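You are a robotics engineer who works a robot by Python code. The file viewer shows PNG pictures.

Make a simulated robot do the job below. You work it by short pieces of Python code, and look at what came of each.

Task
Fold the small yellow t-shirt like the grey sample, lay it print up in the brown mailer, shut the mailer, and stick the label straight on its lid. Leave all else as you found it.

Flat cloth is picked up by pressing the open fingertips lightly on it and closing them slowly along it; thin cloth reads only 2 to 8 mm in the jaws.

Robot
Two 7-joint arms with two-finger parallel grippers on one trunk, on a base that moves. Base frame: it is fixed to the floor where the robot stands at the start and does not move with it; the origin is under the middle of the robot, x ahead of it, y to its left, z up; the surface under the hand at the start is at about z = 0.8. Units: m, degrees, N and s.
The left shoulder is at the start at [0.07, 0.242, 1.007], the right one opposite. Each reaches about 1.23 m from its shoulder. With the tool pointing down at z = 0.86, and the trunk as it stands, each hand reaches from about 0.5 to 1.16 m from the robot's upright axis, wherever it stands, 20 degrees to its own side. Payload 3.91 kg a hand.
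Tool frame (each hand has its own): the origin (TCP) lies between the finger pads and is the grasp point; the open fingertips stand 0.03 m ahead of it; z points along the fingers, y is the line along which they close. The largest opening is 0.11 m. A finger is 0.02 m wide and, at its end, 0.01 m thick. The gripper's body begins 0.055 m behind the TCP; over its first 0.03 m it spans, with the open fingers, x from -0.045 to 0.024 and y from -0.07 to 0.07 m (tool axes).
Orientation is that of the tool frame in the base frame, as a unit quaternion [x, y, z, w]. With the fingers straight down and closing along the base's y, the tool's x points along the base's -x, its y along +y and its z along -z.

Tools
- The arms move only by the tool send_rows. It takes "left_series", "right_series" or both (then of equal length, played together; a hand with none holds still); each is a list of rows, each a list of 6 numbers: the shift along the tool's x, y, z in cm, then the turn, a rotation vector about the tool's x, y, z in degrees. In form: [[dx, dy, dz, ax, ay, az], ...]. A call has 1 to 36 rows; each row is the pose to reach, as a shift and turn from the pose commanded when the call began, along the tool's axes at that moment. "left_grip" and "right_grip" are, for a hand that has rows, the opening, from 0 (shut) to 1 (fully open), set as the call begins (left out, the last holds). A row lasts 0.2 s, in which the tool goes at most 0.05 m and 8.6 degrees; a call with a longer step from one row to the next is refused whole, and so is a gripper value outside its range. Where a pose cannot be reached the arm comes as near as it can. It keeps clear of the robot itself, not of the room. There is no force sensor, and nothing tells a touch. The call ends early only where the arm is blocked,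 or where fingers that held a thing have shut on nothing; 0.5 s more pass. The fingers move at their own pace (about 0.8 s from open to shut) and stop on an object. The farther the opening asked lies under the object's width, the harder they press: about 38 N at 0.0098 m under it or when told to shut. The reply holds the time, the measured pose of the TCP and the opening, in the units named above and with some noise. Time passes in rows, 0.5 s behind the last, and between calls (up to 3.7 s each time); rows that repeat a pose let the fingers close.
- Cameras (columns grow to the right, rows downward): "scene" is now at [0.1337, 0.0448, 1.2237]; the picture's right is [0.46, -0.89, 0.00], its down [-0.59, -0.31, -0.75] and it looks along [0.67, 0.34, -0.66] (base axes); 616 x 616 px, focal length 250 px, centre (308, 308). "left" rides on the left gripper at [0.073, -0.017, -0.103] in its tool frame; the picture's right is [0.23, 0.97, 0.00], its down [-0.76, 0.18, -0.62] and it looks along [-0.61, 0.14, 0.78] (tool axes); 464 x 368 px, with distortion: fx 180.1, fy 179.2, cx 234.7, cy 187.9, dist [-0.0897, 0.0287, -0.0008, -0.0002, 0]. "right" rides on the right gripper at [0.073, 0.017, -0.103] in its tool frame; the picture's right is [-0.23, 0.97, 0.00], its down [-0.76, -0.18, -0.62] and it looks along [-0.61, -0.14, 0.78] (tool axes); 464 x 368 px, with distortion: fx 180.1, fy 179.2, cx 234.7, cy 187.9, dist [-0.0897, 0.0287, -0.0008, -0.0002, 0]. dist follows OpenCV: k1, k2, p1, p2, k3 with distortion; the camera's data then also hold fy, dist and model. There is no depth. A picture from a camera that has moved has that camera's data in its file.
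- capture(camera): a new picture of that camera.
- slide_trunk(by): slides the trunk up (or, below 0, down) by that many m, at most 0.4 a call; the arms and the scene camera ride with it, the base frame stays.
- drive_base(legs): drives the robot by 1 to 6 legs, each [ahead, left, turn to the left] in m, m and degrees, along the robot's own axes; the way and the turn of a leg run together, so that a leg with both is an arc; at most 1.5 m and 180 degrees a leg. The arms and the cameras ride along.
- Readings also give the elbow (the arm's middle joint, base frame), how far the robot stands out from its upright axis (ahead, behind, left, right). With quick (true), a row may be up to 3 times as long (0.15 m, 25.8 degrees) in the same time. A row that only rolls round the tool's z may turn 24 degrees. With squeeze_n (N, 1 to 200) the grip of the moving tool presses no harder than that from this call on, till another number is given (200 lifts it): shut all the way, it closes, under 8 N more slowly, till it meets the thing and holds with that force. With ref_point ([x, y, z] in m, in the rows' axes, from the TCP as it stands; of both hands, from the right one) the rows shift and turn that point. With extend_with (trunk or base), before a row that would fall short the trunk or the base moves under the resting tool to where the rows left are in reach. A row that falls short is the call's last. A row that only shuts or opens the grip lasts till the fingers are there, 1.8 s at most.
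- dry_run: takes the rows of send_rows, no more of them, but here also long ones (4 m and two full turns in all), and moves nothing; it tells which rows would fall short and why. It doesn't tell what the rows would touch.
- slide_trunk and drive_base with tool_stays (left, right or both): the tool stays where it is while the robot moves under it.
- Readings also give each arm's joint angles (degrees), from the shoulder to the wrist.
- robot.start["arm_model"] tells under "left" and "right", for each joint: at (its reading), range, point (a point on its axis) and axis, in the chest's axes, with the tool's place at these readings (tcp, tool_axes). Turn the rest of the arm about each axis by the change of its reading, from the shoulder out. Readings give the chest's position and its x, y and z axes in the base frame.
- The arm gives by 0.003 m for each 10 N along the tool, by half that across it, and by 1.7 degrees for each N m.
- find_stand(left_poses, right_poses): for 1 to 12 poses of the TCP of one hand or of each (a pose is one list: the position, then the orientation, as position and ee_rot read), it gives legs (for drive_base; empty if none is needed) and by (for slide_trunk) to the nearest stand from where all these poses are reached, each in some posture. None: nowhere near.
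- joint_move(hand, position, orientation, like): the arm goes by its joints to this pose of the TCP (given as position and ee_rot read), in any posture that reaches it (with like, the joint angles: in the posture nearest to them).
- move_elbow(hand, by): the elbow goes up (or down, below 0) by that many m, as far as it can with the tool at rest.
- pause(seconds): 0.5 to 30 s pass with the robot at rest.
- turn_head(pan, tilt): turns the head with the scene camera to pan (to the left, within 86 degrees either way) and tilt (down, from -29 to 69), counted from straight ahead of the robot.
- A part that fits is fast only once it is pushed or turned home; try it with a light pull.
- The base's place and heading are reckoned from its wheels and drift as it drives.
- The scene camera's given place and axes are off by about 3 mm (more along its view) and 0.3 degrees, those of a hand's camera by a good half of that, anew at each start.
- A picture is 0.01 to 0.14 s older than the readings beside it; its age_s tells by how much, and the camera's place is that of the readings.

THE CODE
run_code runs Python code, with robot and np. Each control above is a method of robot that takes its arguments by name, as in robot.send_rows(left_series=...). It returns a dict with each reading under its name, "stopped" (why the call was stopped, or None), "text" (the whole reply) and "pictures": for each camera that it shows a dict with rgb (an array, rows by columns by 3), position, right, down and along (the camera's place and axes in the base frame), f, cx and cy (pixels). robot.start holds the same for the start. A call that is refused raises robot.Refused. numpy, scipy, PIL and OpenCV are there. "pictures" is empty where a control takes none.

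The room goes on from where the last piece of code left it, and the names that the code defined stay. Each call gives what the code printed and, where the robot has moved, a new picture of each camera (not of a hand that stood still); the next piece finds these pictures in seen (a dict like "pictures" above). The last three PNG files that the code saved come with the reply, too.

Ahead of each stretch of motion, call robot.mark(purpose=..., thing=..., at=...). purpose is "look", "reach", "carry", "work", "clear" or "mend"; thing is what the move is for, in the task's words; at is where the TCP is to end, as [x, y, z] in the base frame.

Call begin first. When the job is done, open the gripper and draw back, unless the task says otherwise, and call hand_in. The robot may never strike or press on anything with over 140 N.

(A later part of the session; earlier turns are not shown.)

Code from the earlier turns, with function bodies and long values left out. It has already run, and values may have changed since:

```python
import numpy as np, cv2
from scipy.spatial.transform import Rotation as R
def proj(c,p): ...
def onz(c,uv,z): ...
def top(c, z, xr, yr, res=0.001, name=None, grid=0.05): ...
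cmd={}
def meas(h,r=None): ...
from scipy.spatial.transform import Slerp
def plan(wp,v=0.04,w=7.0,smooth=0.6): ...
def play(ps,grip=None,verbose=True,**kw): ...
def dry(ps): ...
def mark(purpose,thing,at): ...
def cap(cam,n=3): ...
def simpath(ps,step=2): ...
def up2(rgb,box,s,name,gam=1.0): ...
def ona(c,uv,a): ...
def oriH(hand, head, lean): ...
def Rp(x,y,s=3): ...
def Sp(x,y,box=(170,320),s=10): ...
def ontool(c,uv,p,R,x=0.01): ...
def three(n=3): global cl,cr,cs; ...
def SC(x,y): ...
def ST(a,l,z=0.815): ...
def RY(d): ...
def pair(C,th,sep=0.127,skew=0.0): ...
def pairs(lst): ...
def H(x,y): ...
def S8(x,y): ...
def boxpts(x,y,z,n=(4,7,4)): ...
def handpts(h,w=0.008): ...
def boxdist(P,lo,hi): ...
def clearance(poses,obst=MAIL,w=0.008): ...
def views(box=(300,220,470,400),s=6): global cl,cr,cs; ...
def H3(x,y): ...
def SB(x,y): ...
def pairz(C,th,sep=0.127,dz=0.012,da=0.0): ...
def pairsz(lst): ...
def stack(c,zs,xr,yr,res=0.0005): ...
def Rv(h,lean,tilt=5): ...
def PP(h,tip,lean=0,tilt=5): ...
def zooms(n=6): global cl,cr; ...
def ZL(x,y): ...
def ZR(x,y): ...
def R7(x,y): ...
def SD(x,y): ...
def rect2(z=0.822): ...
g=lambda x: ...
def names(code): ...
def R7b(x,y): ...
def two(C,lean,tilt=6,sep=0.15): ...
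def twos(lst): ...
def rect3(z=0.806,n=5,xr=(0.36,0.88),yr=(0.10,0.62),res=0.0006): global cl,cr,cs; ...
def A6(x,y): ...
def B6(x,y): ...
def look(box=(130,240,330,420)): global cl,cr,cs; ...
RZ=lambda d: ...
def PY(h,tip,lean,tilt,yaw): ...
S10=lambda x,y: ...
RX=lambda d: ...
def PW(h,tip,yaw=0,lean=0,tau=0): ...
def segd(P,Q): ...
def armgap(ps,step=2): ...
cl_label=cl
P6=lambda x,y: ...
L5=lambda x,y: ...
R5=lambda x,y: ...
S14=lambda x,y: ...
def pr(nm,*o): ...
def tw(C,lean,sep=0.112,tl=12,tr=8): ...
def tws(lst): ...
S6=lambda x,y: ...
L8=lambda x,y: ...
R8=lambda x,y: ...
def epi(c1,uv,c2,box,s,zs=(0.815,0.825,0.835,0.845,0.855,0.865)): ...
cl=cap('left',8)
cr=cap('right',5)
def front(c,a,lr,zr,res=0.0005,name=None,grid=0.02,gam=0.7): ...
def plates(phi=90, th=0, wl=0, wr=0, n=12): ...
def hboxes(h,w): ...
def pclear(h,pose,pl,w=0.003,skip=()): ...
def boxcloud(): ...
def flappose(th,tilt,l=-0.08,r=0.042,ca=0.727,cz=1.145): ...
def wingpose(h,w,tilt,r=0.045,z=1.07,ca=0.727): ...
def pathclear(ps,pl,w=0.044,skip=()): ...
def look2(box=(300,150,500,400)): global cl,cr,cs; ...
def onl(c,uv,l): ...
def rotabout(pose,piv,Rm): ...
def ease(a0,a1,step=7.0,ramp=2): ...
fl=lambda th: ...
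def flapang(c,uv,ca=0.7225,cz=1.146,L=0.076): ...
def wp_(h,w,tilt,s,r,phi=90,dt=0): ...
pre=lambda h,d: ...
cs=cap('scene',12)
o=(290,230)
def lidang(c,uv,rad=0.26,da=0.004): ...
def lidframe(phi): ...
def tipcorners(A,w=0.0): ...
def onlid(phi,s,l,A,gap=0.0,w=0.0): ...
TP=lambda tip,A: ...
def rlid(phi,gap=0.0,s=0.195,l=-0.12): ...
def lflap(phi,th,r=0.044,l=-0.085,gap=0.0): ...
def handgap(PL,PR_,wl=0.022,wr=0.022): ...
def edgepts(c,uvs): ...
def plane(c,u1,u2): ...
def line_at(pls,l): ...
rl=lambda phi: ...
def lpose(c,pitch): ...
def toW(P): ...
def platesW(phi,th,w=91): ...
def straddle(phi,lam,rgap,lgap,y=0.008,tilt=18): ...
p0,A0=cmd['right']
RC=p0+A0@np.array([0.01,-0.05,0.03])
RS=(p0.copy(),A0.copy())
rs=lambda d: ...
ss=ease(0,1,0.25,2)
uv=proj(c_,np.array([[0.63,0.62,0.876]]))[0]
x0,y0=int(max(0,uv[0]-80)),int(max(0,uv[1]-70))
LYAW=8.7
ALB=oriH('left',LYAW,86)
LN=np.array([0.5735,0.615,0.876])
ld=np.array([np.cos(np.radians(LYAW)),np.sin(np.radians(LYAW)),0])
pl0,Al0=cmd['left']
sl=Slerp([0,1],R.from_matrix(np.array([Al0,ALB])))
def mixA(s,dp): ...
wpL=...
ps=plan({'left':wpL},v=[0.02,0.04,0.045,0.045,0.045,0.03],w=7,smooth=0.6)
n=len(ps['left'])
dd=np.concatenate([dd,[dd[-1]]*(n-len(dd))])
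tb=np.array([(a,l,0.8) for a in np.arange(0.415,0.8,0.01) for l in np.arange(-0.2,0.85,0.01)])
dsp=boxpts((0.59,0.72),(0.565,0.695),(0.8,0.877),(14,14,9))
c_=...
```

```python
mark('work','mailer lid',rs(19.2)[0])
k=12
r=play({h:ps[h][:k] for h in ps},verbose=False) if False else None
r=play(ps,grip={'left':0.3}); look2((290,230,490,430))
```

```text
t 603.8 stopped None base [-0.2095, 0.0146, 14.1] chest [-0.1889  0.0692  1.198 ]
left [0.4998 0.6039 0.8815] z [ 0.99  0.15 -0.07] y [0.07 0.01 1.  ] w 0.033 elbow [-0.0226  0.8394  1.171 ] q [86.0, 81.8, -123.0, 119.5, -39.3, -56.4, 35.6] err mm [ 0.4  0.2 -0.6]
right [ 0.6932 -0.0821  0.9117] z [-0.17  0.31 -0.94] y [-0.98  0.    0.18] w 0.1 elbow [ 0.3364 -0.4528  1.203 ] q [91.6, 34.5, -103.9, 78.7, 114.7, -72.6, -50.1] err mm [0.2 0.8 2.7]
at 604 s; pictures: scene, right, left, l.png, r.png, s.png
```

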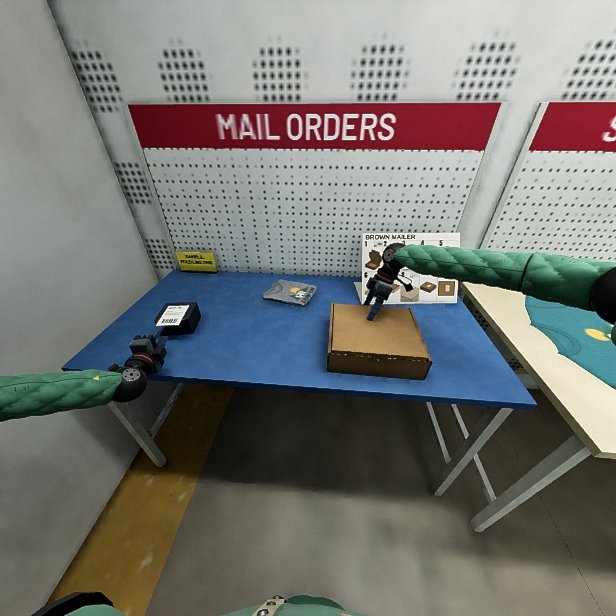

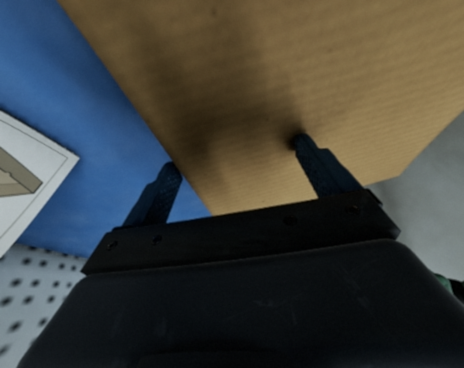

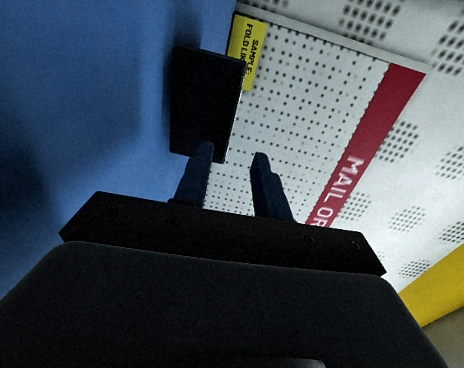

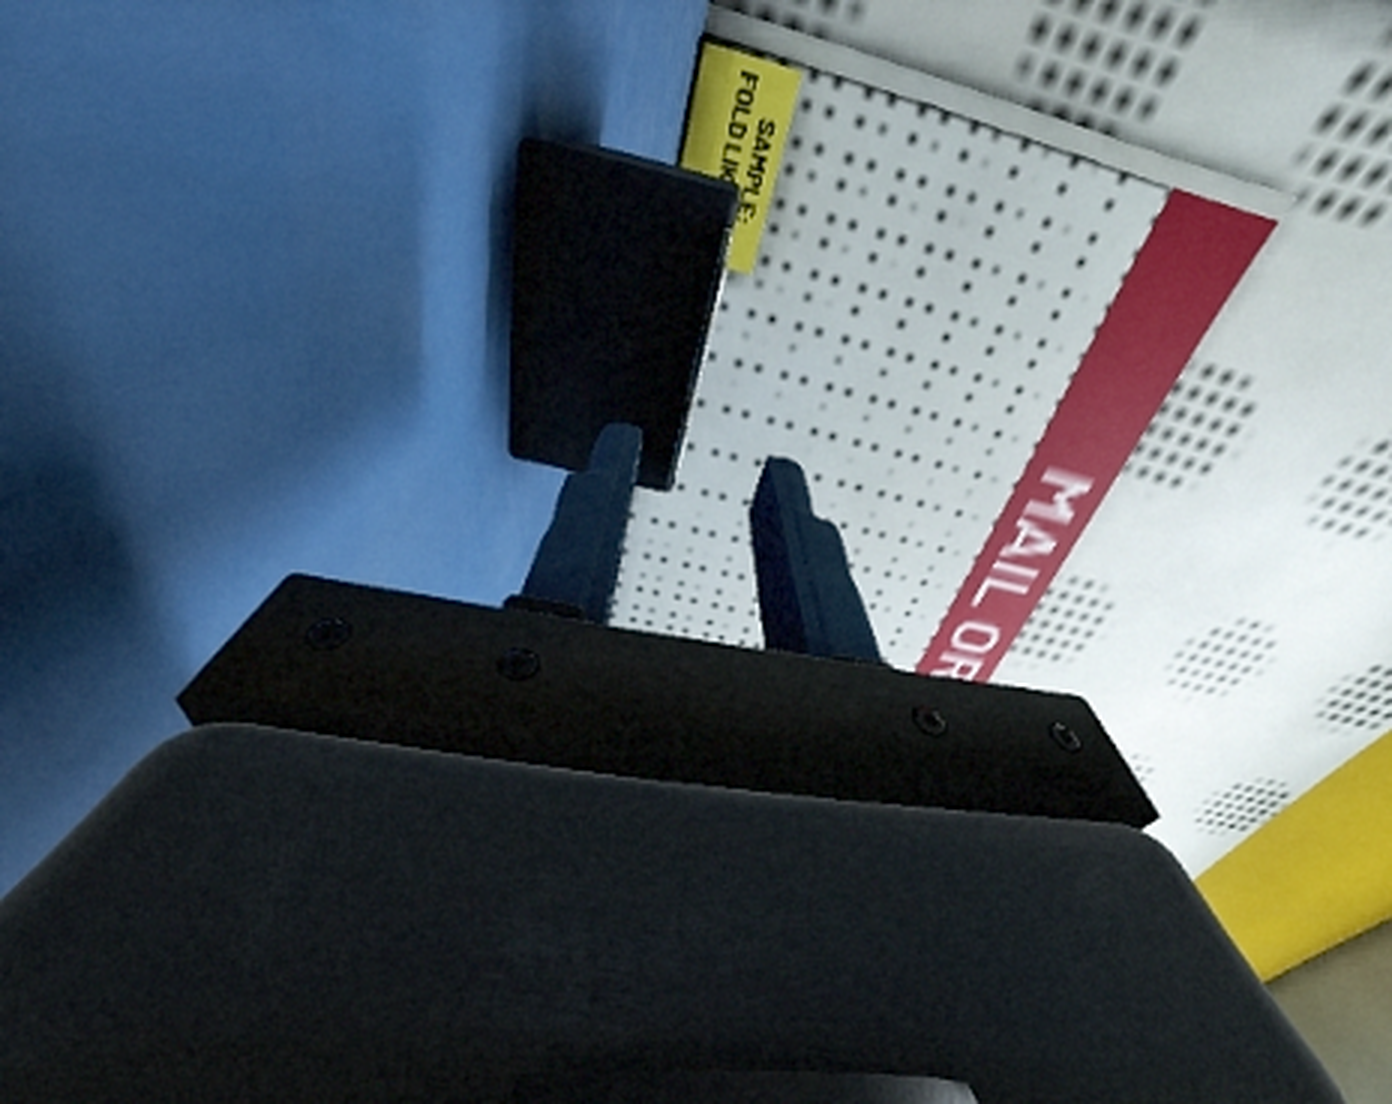

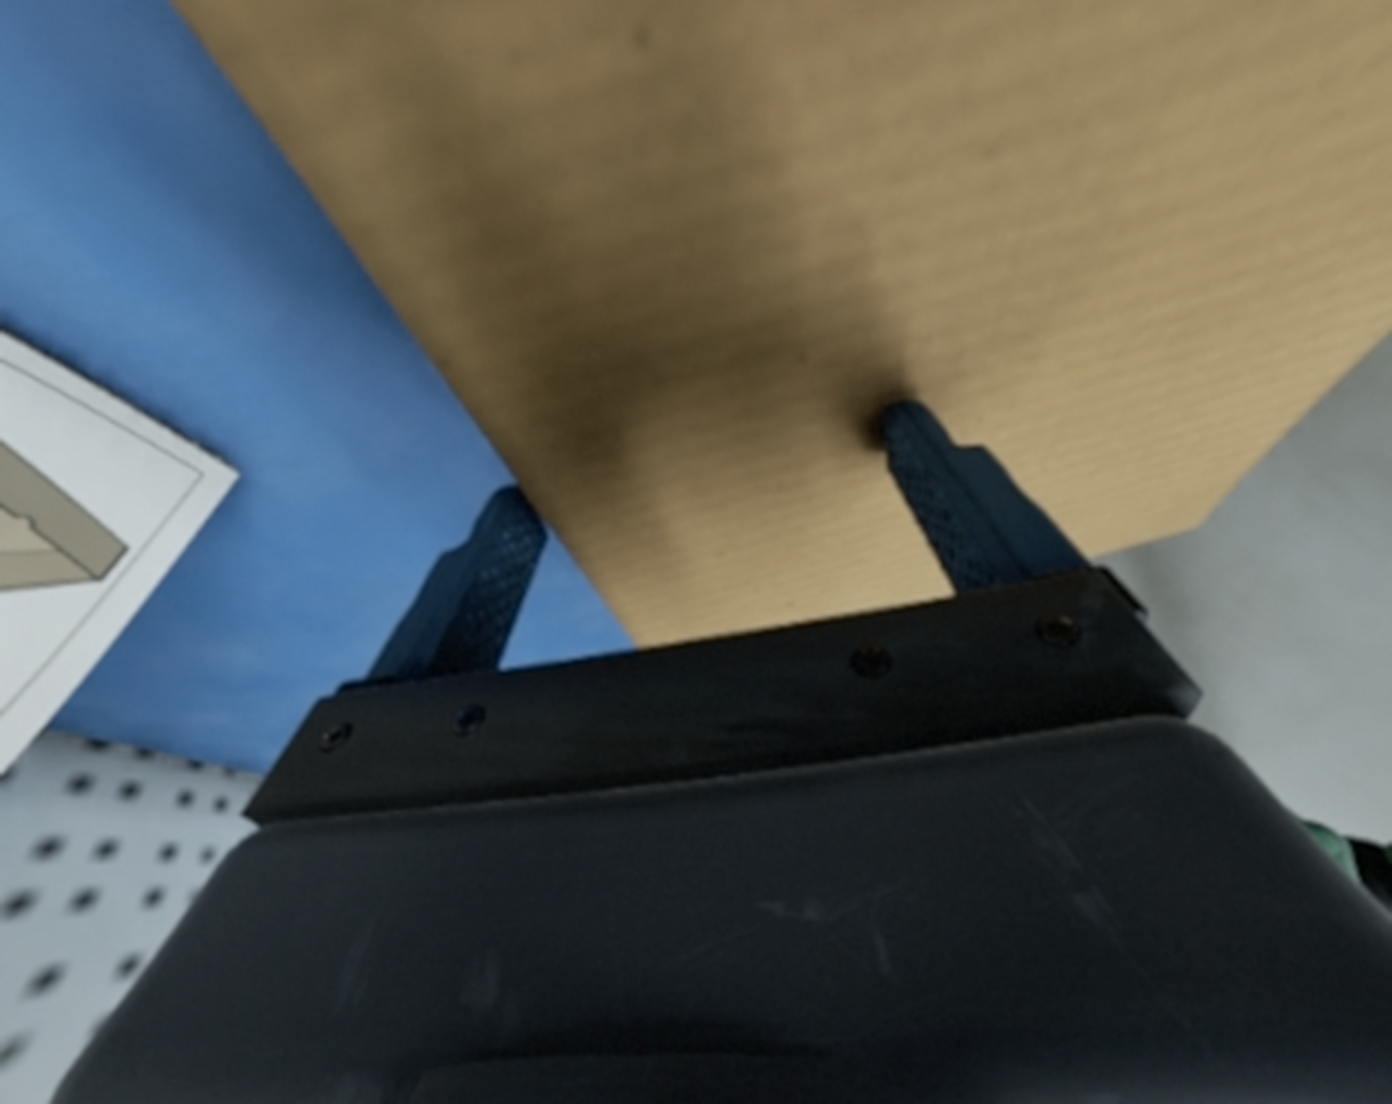

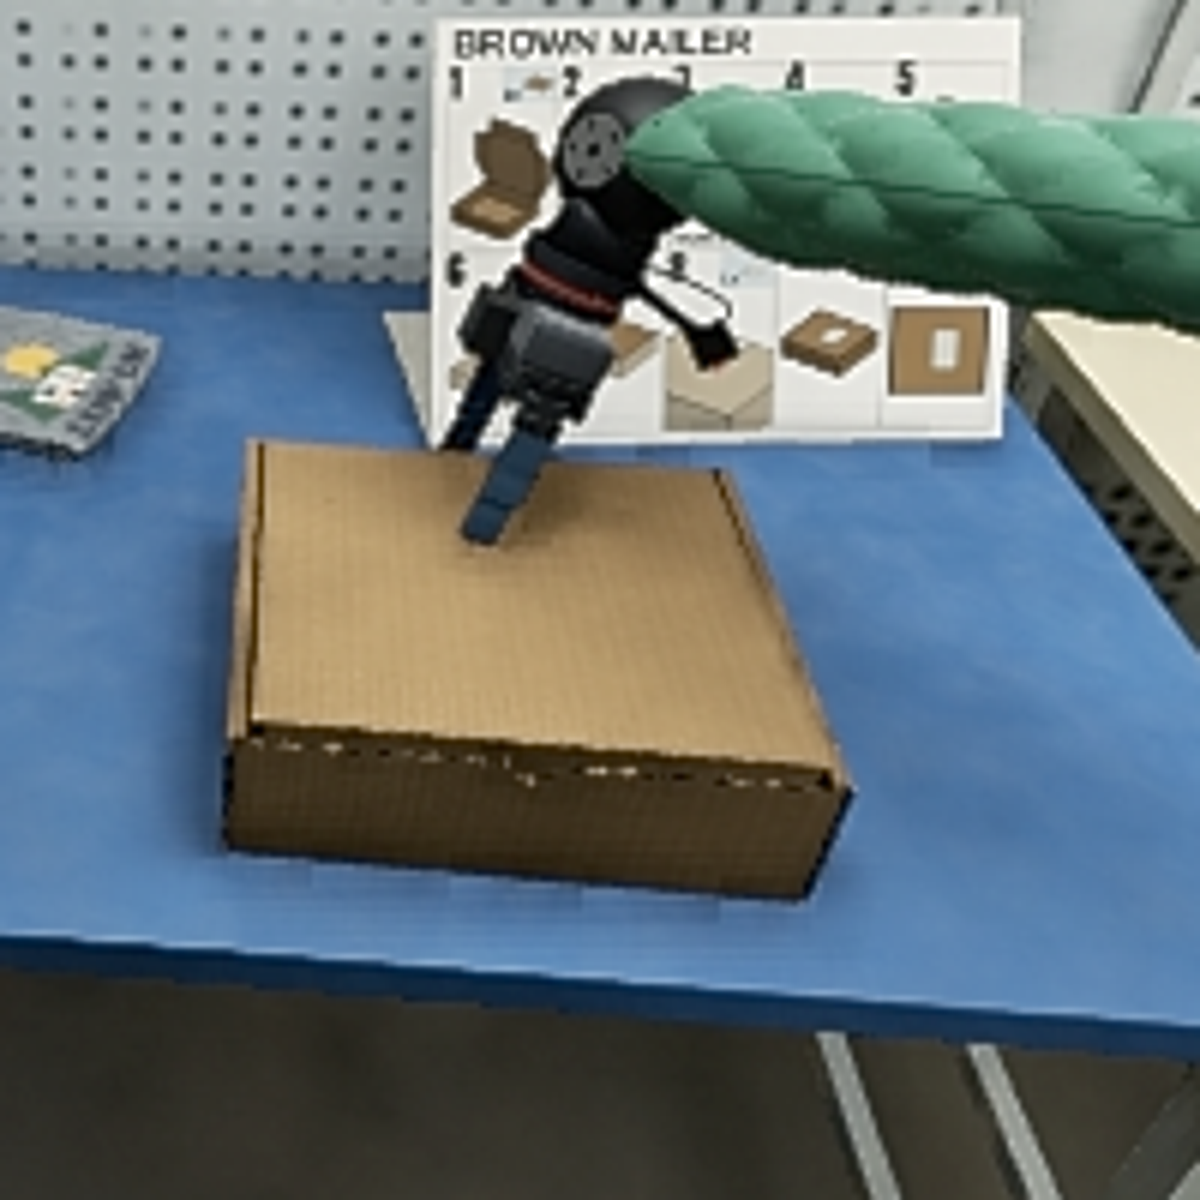

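```python
cl=cap('left',8); cs=cap('scene',10)
up2(cl['rgb'],(190,40,280,175),9,'l.png',0.5)
up2(cs['rgb'],(135,285,215,365),13,'s.png',0.8)
LCs=np.array([[0.568,0.653,0.876],[0.579,0.578,0.876],[0.691,0.595,0.876],[0.678,0.670,0.876]])
print((proj(cl,LCs)-np.array([190,40]))*9); print((proj(cs,LCs)-np.array([135,285]))*13); print(cl['position'])
for nm,uv in (('FL',(227,737)),('FR',(855,790)),('BL',(246,440)),('BR',(731,469))): print(nm,np.round(onz(cs,Sp(*uv,o,6),0.886),4))
print('lid corner L',np.round(onl(cr,H3(1200,526),0.047),4))
```

```text
[[ 482.86445383  522.16202536]
 [ 332.72850969 1133.24231911]
 [ 395.80093133  821.11310485]
 [ 502.73143066  380.61459732]]
[[283.30568031 525.88403737]
 [576.25908434 515.61083128]
 [713.10501599 271.69715933]
 [445.35058332 283.95584721]]
[0.38494758 0.65977076 0.8722    ]
FL [0.4819 0.0651 0.886 ]
FR [ 0.4736 -0.2342  0.886 ]
BL [0.7445 0.0593 0.886 ]
BR [ 0.7394 -0.241   0.886 ]
lid corner L [0.4805 0.047  0.8986]
at 604 s; pictures: l.png, s.png
```

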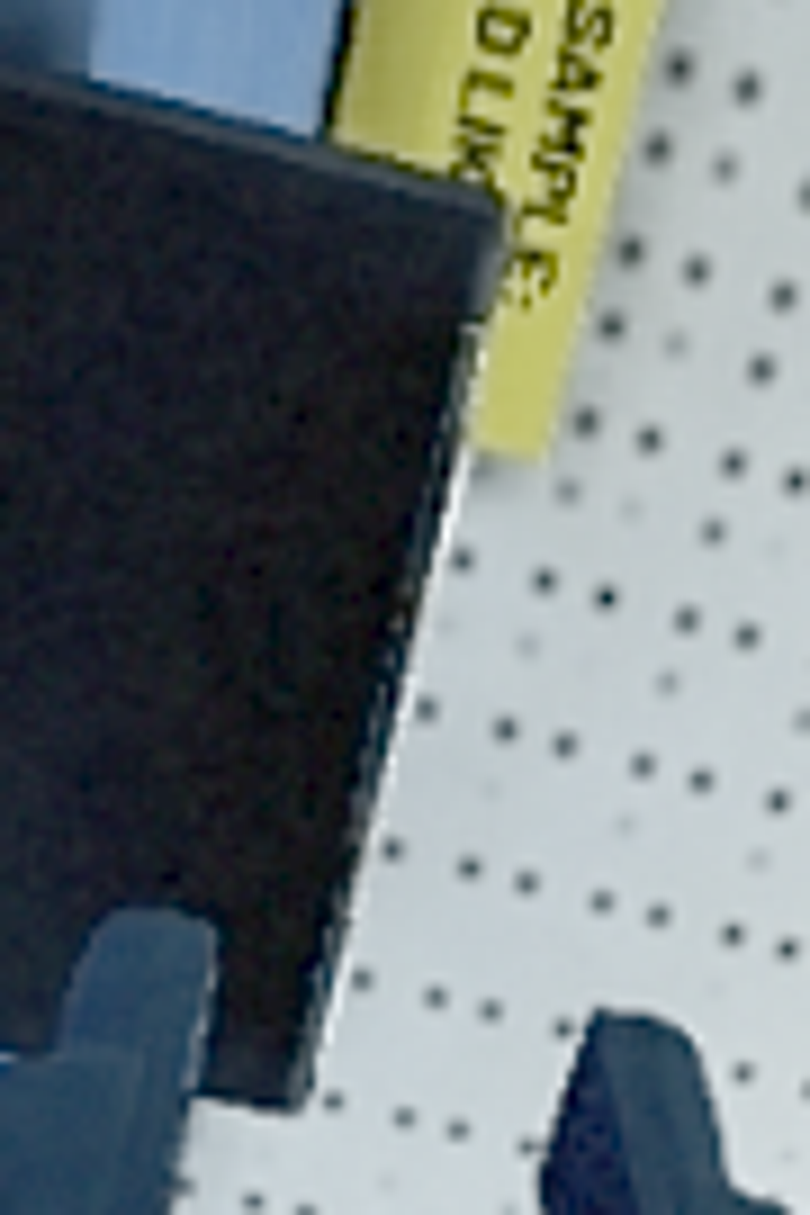

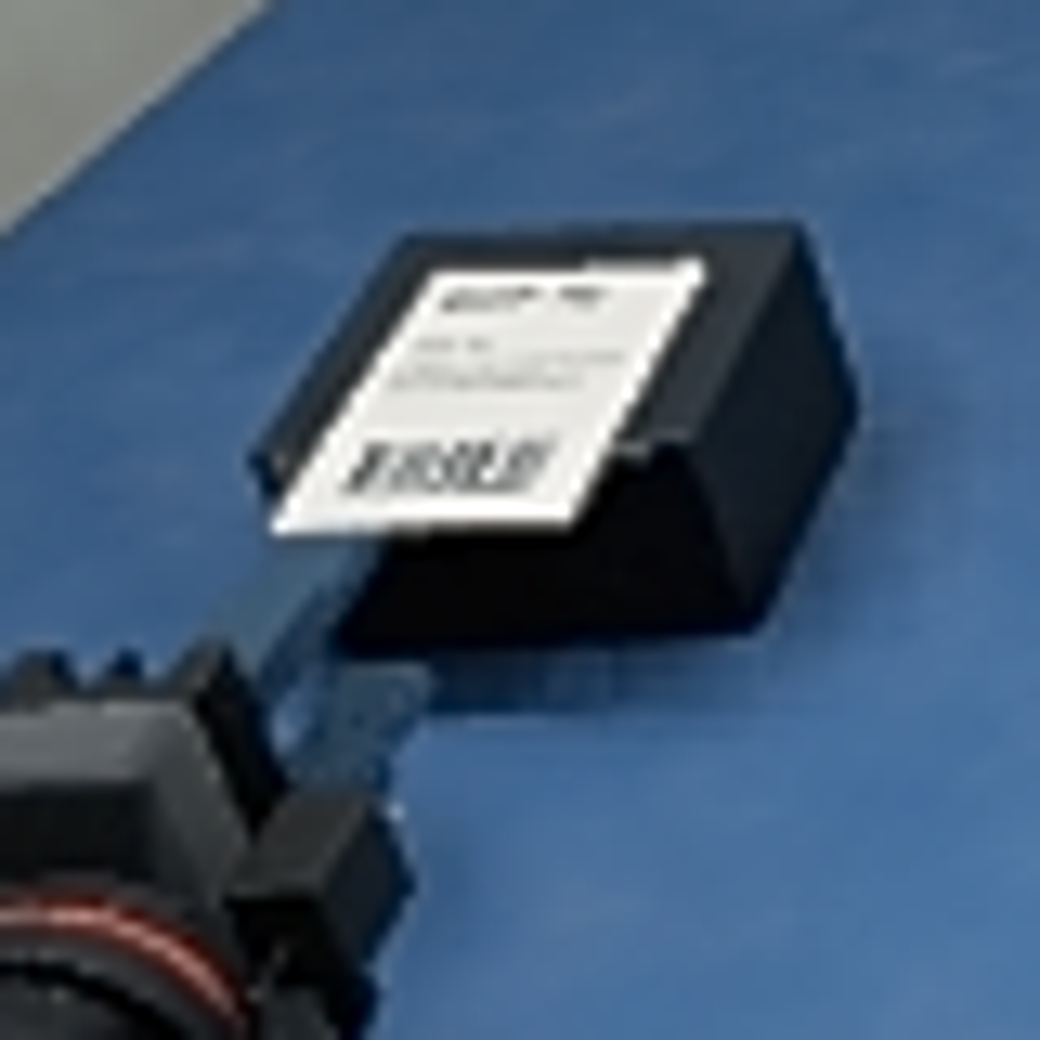

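```python
for uv,a_ in (((466,450),0.568),((395,740),0.572),((316,1075),0.578)): print(np.round(ona(cl,Sp(*uv,(190,40),9),a_),4))
for zL in (0.8715,0.873):
    cp=cl_label['position']; P=np.array([[0.568,0.6515,0.876],[0.5788,0.5778,0.876],[0.6895,0.5943,0.876],[0.678,0.669,0.876]])
    Q=cp+(P-cp)*(cp[2]-zL)/(cp[2]-0.876); print(np.round(Q,4),np.linalg.norm(Q[1]-Q[0]),np.linalg.norm(Q[2]-Q[1]))
    print('scene',[np.round(onz(cs,Sp(*uv,(135,285),13),zL),4) for uv in ((268,533),(572,526),(708,260),(432,272))])
P=meas('left'); print('upper tip proj',(proj(cs,np.array([P[0]+P[1]@np.array([sx*0.01,-0.0165-d,0.03]) for sx in (1,-1) for d in (0,)]))-np.array([135,285]))*13)
```

```text
[0.568  0.6594 0.8721]
[0.572  0.6292 0.8718]
[0.578  0.5861 0.8716]
[[0.5653 0.6561 0.8715]
 [0.5764 0.5802 0.8715]
 [0.6904 0.5972 0.8715]
 [0.6785 0.6741 0.8715]] 0.07668797974500137 0.11522990046658727
scene [array([0.572 , 0.663 , 0.8715]), array([0.582 , 0.5838, 0.8715]), array([0.7055, 0.6068, 0.8715]), array([0.6921, 0.6854, 0.8715])]
[[0.5662 0.6546 0.873 ]
 [0.5772 0.5794 0.873 ]
 [0.6901 0.5962 0.873 ]
 [0.6784 0.6724 0.873 ]] 0.07595435748978767 0.114127573612634
scene [array([0.5703, 0.6614, 0.873 ]), array([0.5803, 0.5824, 0.873 ]), array([0.7034, 0.6053, 0.873 ]), array([0.6901, 0.6838, 0.873 ])]
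upper tip proj [[338.34200992 675.33041197]
 [418.52297323 672.21097384]]
at 604 s; pictures: none, as the robot has not moved
```

```python
LYAW=8.5; ld=np.array([np.cos(np.radians(LYAW)),np.sin(np.radians(LYAW)),0]); LN=np.array([0.5714,0.6183,0.872]); ALB=oriH('left',LYAW,88.5)
AP=RZ(-1.3)@Rv('right',6,10)
def rpress(c,A=AP,w=0.10): 
    C=np.array([[sx*0.01,w/2+d,0.03] for sx in (1,-1) for d in (0,0.009)])@A.T; return (np.array(c)-C[np.argmin(C[:,2])],A)
p0,A0=cmd['right']
wp={'right':[(p0+np.array([0.003,0,0.034]),A0),rpress((0.53,-0.088,0.922)),rpress((0.499,-0.088,0.908)),rpress((0.498,-0.088,0.8835))],
    'left':[TP(LN-0.03*ld+np.array([0,0,0.002]),ALB),TP(LN-0.006*ld,ALB),TP(LN+0.008*ld,ALB),TP(LN+0.017*ld,ALB)]}
ps=plan(wp,v=[0.025,0.035,0.025,0.01],w=6,smooth=0.5)
for P in ps['right']: print(np.round(P[0]+P[1]@np.array([0.01,-0.05,0.03]),3),np.round(P[0]+P[1]@np.array([0.01,0.059,0.03]),3))
r=dry(ps)
if 'every row' in r['text']:
    mark('work','mailer lid',ps['right'][-1][0])
    r=play(ps,grip={'left':0.2}); look2((290,230,490,430))
```

```text
[ 0.738 -0.083  0.878] [ 0.63  -0.083  0.896]
[ 0.735 -0.084  0.898] [ 0.627 -0.083  0.915]
[ 0.713 -0.085  0.911] [ 0.605 -0.084  0.921]
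[ 0.682 -0.088  0.92 ] [ 0.573 -0.085  0.922]
[ 0.651 -0.09   0.928] [ 0.542 -0.087  0.921]
[ 0.625 -0.09   0.927] [ 0.517 -0.088  0.915]
[ 0.61  -0.09   0.917] [ 0.501 -0.088  0.906]
[ 0.607 -0.09   0.907] [ 0.499 -0.088  0.896]
[ 0.607 -0.09   0.898] [ 0.498 -0.088  0.887]
[ 0.606 -0.09   0.895] [ 0.498 -0.088  0.884]
dry: 10 rows; every row is in reach
t 606.2 stopped None base [-0.2095, 0.0145, 14.0] chest [-0.189   0.069   1.1966]
left [0.559  0.6161 0.8724] z [ 0.99  0.15 -0.03] y [0.03 0.01 1.  ] w 0.0221 elbow [0.0269 0.8271 1.164 ] q [85.1, 76.5, -121.6, 111.7, -40.8, -55.9, 40.1] err mm [ 0.5 -0.3 -0.4]
right [ 0.5534 -0.0832  0.9221] z [ 0.11  0.17 -0.98] y [-0.99  0.03 -0.11] w 0.1 elbow [ 0.2771 -0.5298  1.255 ] q [100.0, 44.4, -112.1, 109.7, 89.9, -61.6, -24.7] err mm [-0.1  1.5  1.3]
at 606 s; pictures: scene, right, left, l.png, r.png, s.png
```

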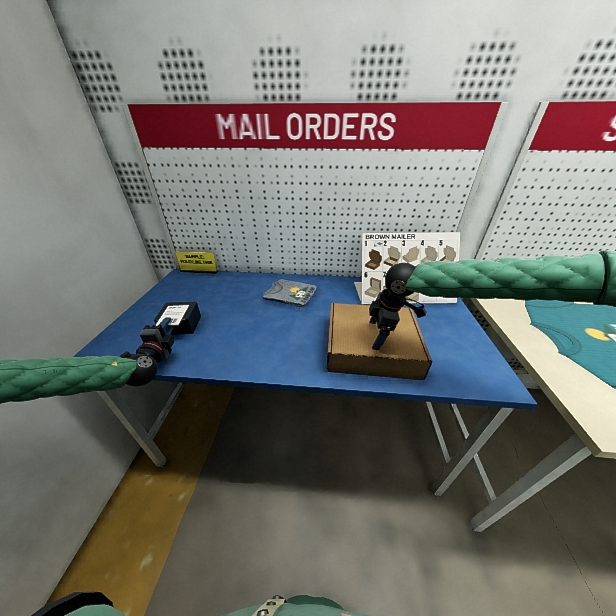

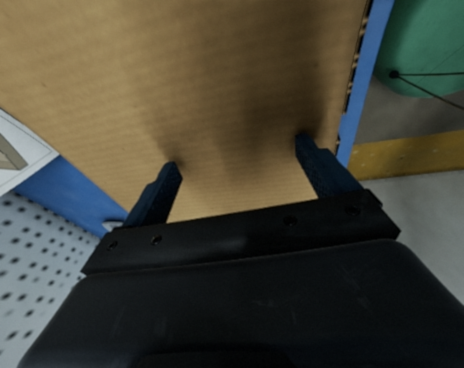

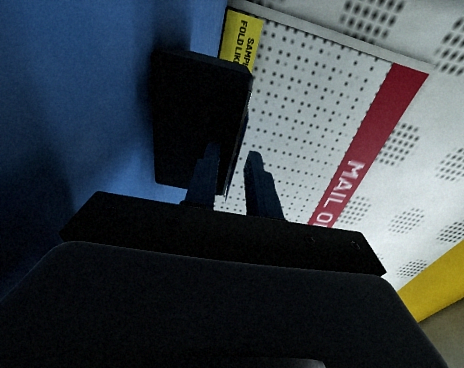

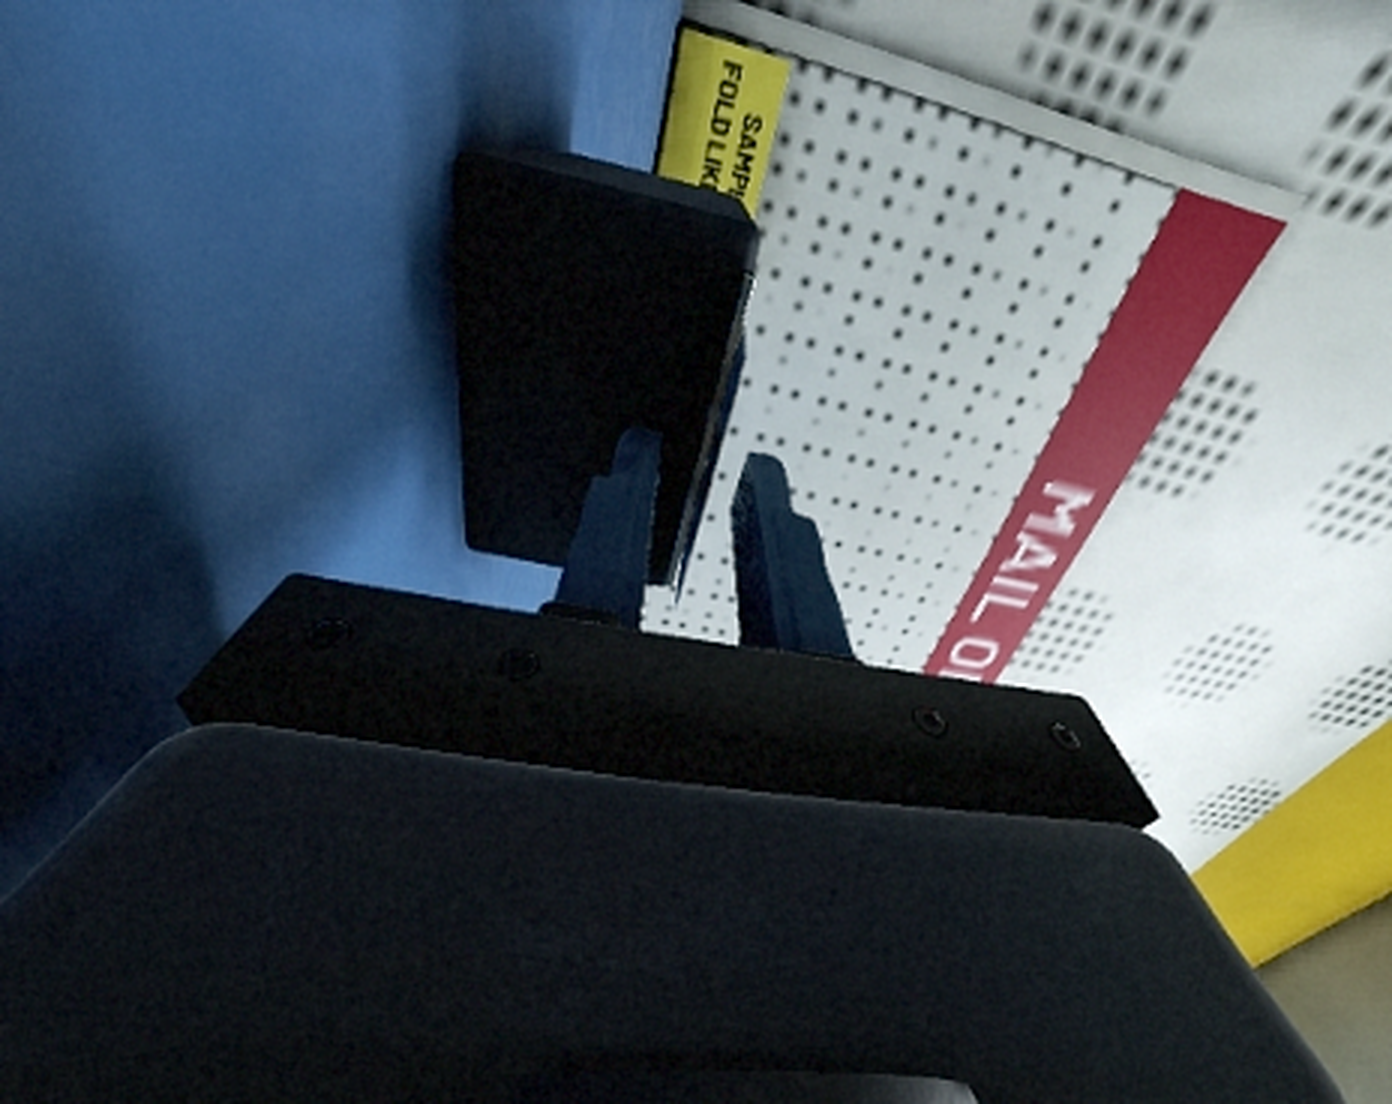

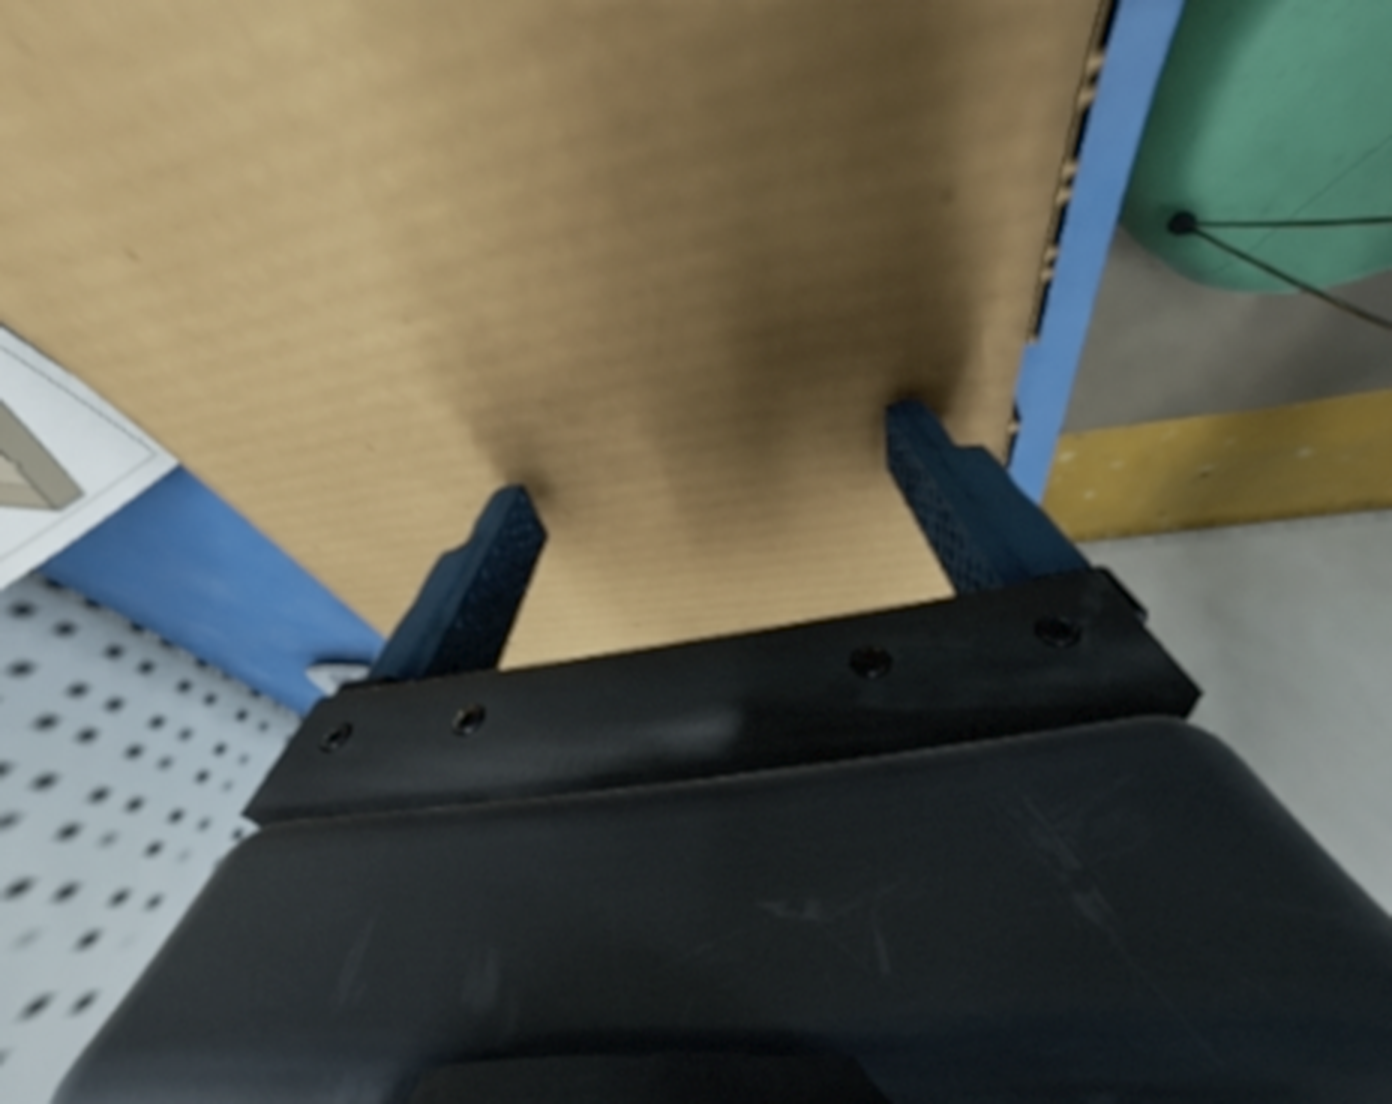

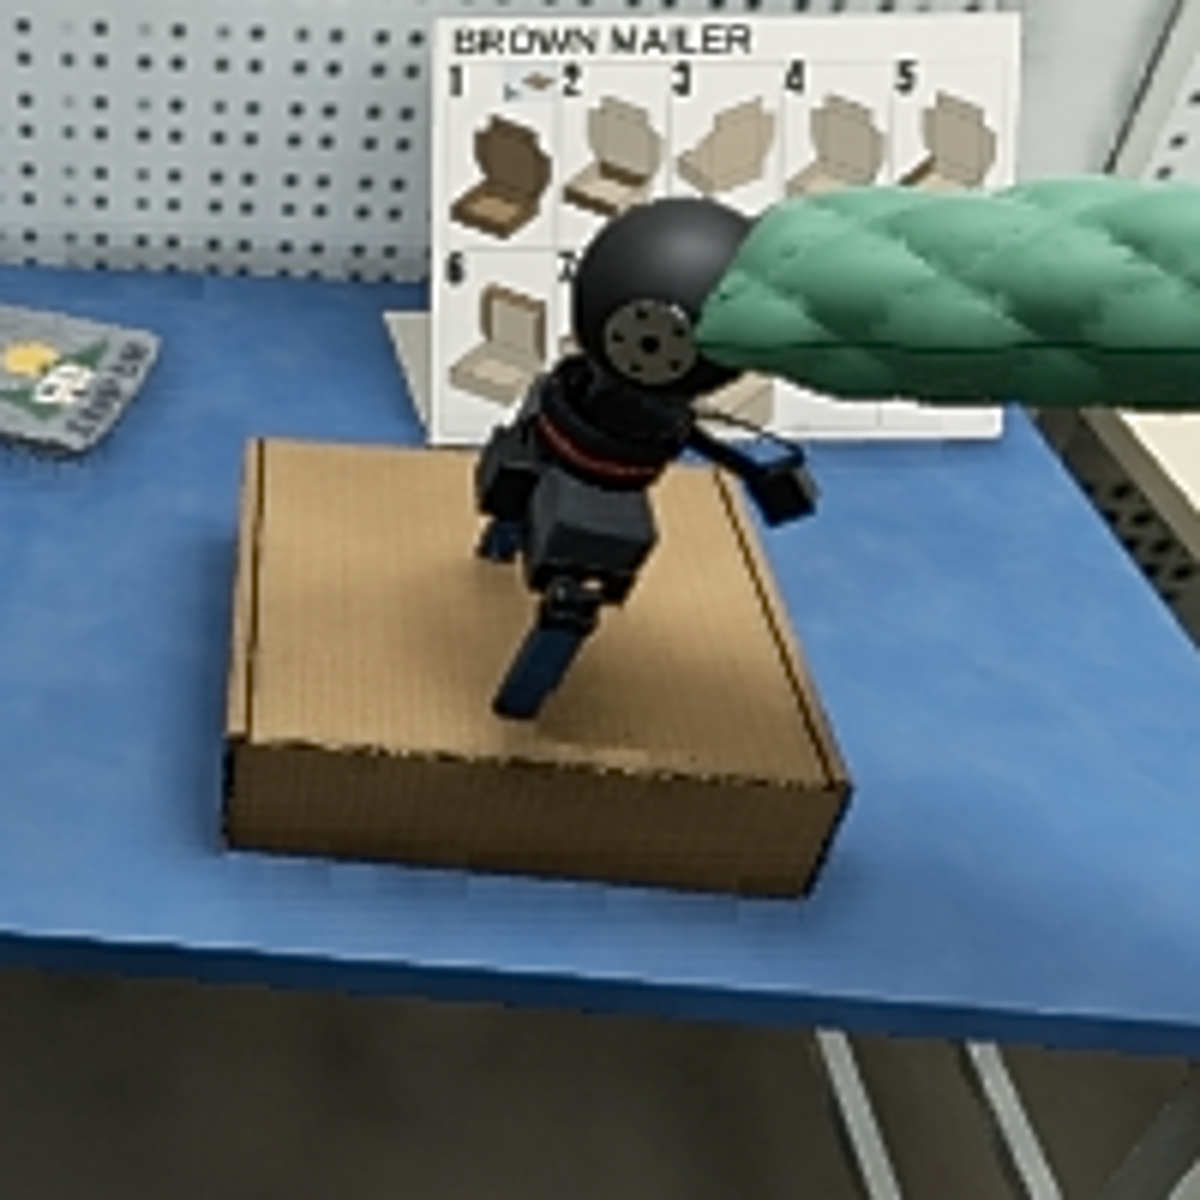

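```python
p0,A0=cmd['right']
RW=PP('right',(0.66,-0.17,0.975),0,14)
ps=plan({'right':[(p0+np.array([0.004,-0.004,0.03]),A0),RW]},v=[0.02,0.035],w=6,smooth=0.5)
ps['left']=[cmd['left']]*len(ps['right'])
mark('reach','label',cmd['left'][0])
r=play(ps,grip={'left':0.0},squeeze_n=25); look2((290,230,490,430))
up2(cs['rgb'],(135,285,215,365),10,'r.png',0.8)
```

```text
t 608.8 stopped None base [-0.2095, 0.0145, 14.1] chest [-0.1895  0.068   1.1962]
left [0.559  0.6164 0.8749] z [ 0.99  0.15 -0.02] y [0.02 0.   1.  ] w 0.0003 elbow [0.0288 0.8266 1.166 ] q [86.3, 76.3, -123.1, 111.6, -41.2, -56.7, 40.7] err mm [ 0.5 -0.   2.1]
right [ 0.6598 -0.1783  1.0039] z [ 0.01  0.24 -0.97] y [-1.    0.01 -0.  ] w 0.1 elbow [ 0.2659 -0.5414  1.261 ] q [100.7, 46.1, -105.8, 91.4, 107.5, -71.7, -48.4] err mm [-0.2 -1.  -0.2]
at 609 s; pictures: scene, right, left, l.png, s.png, r.png
```

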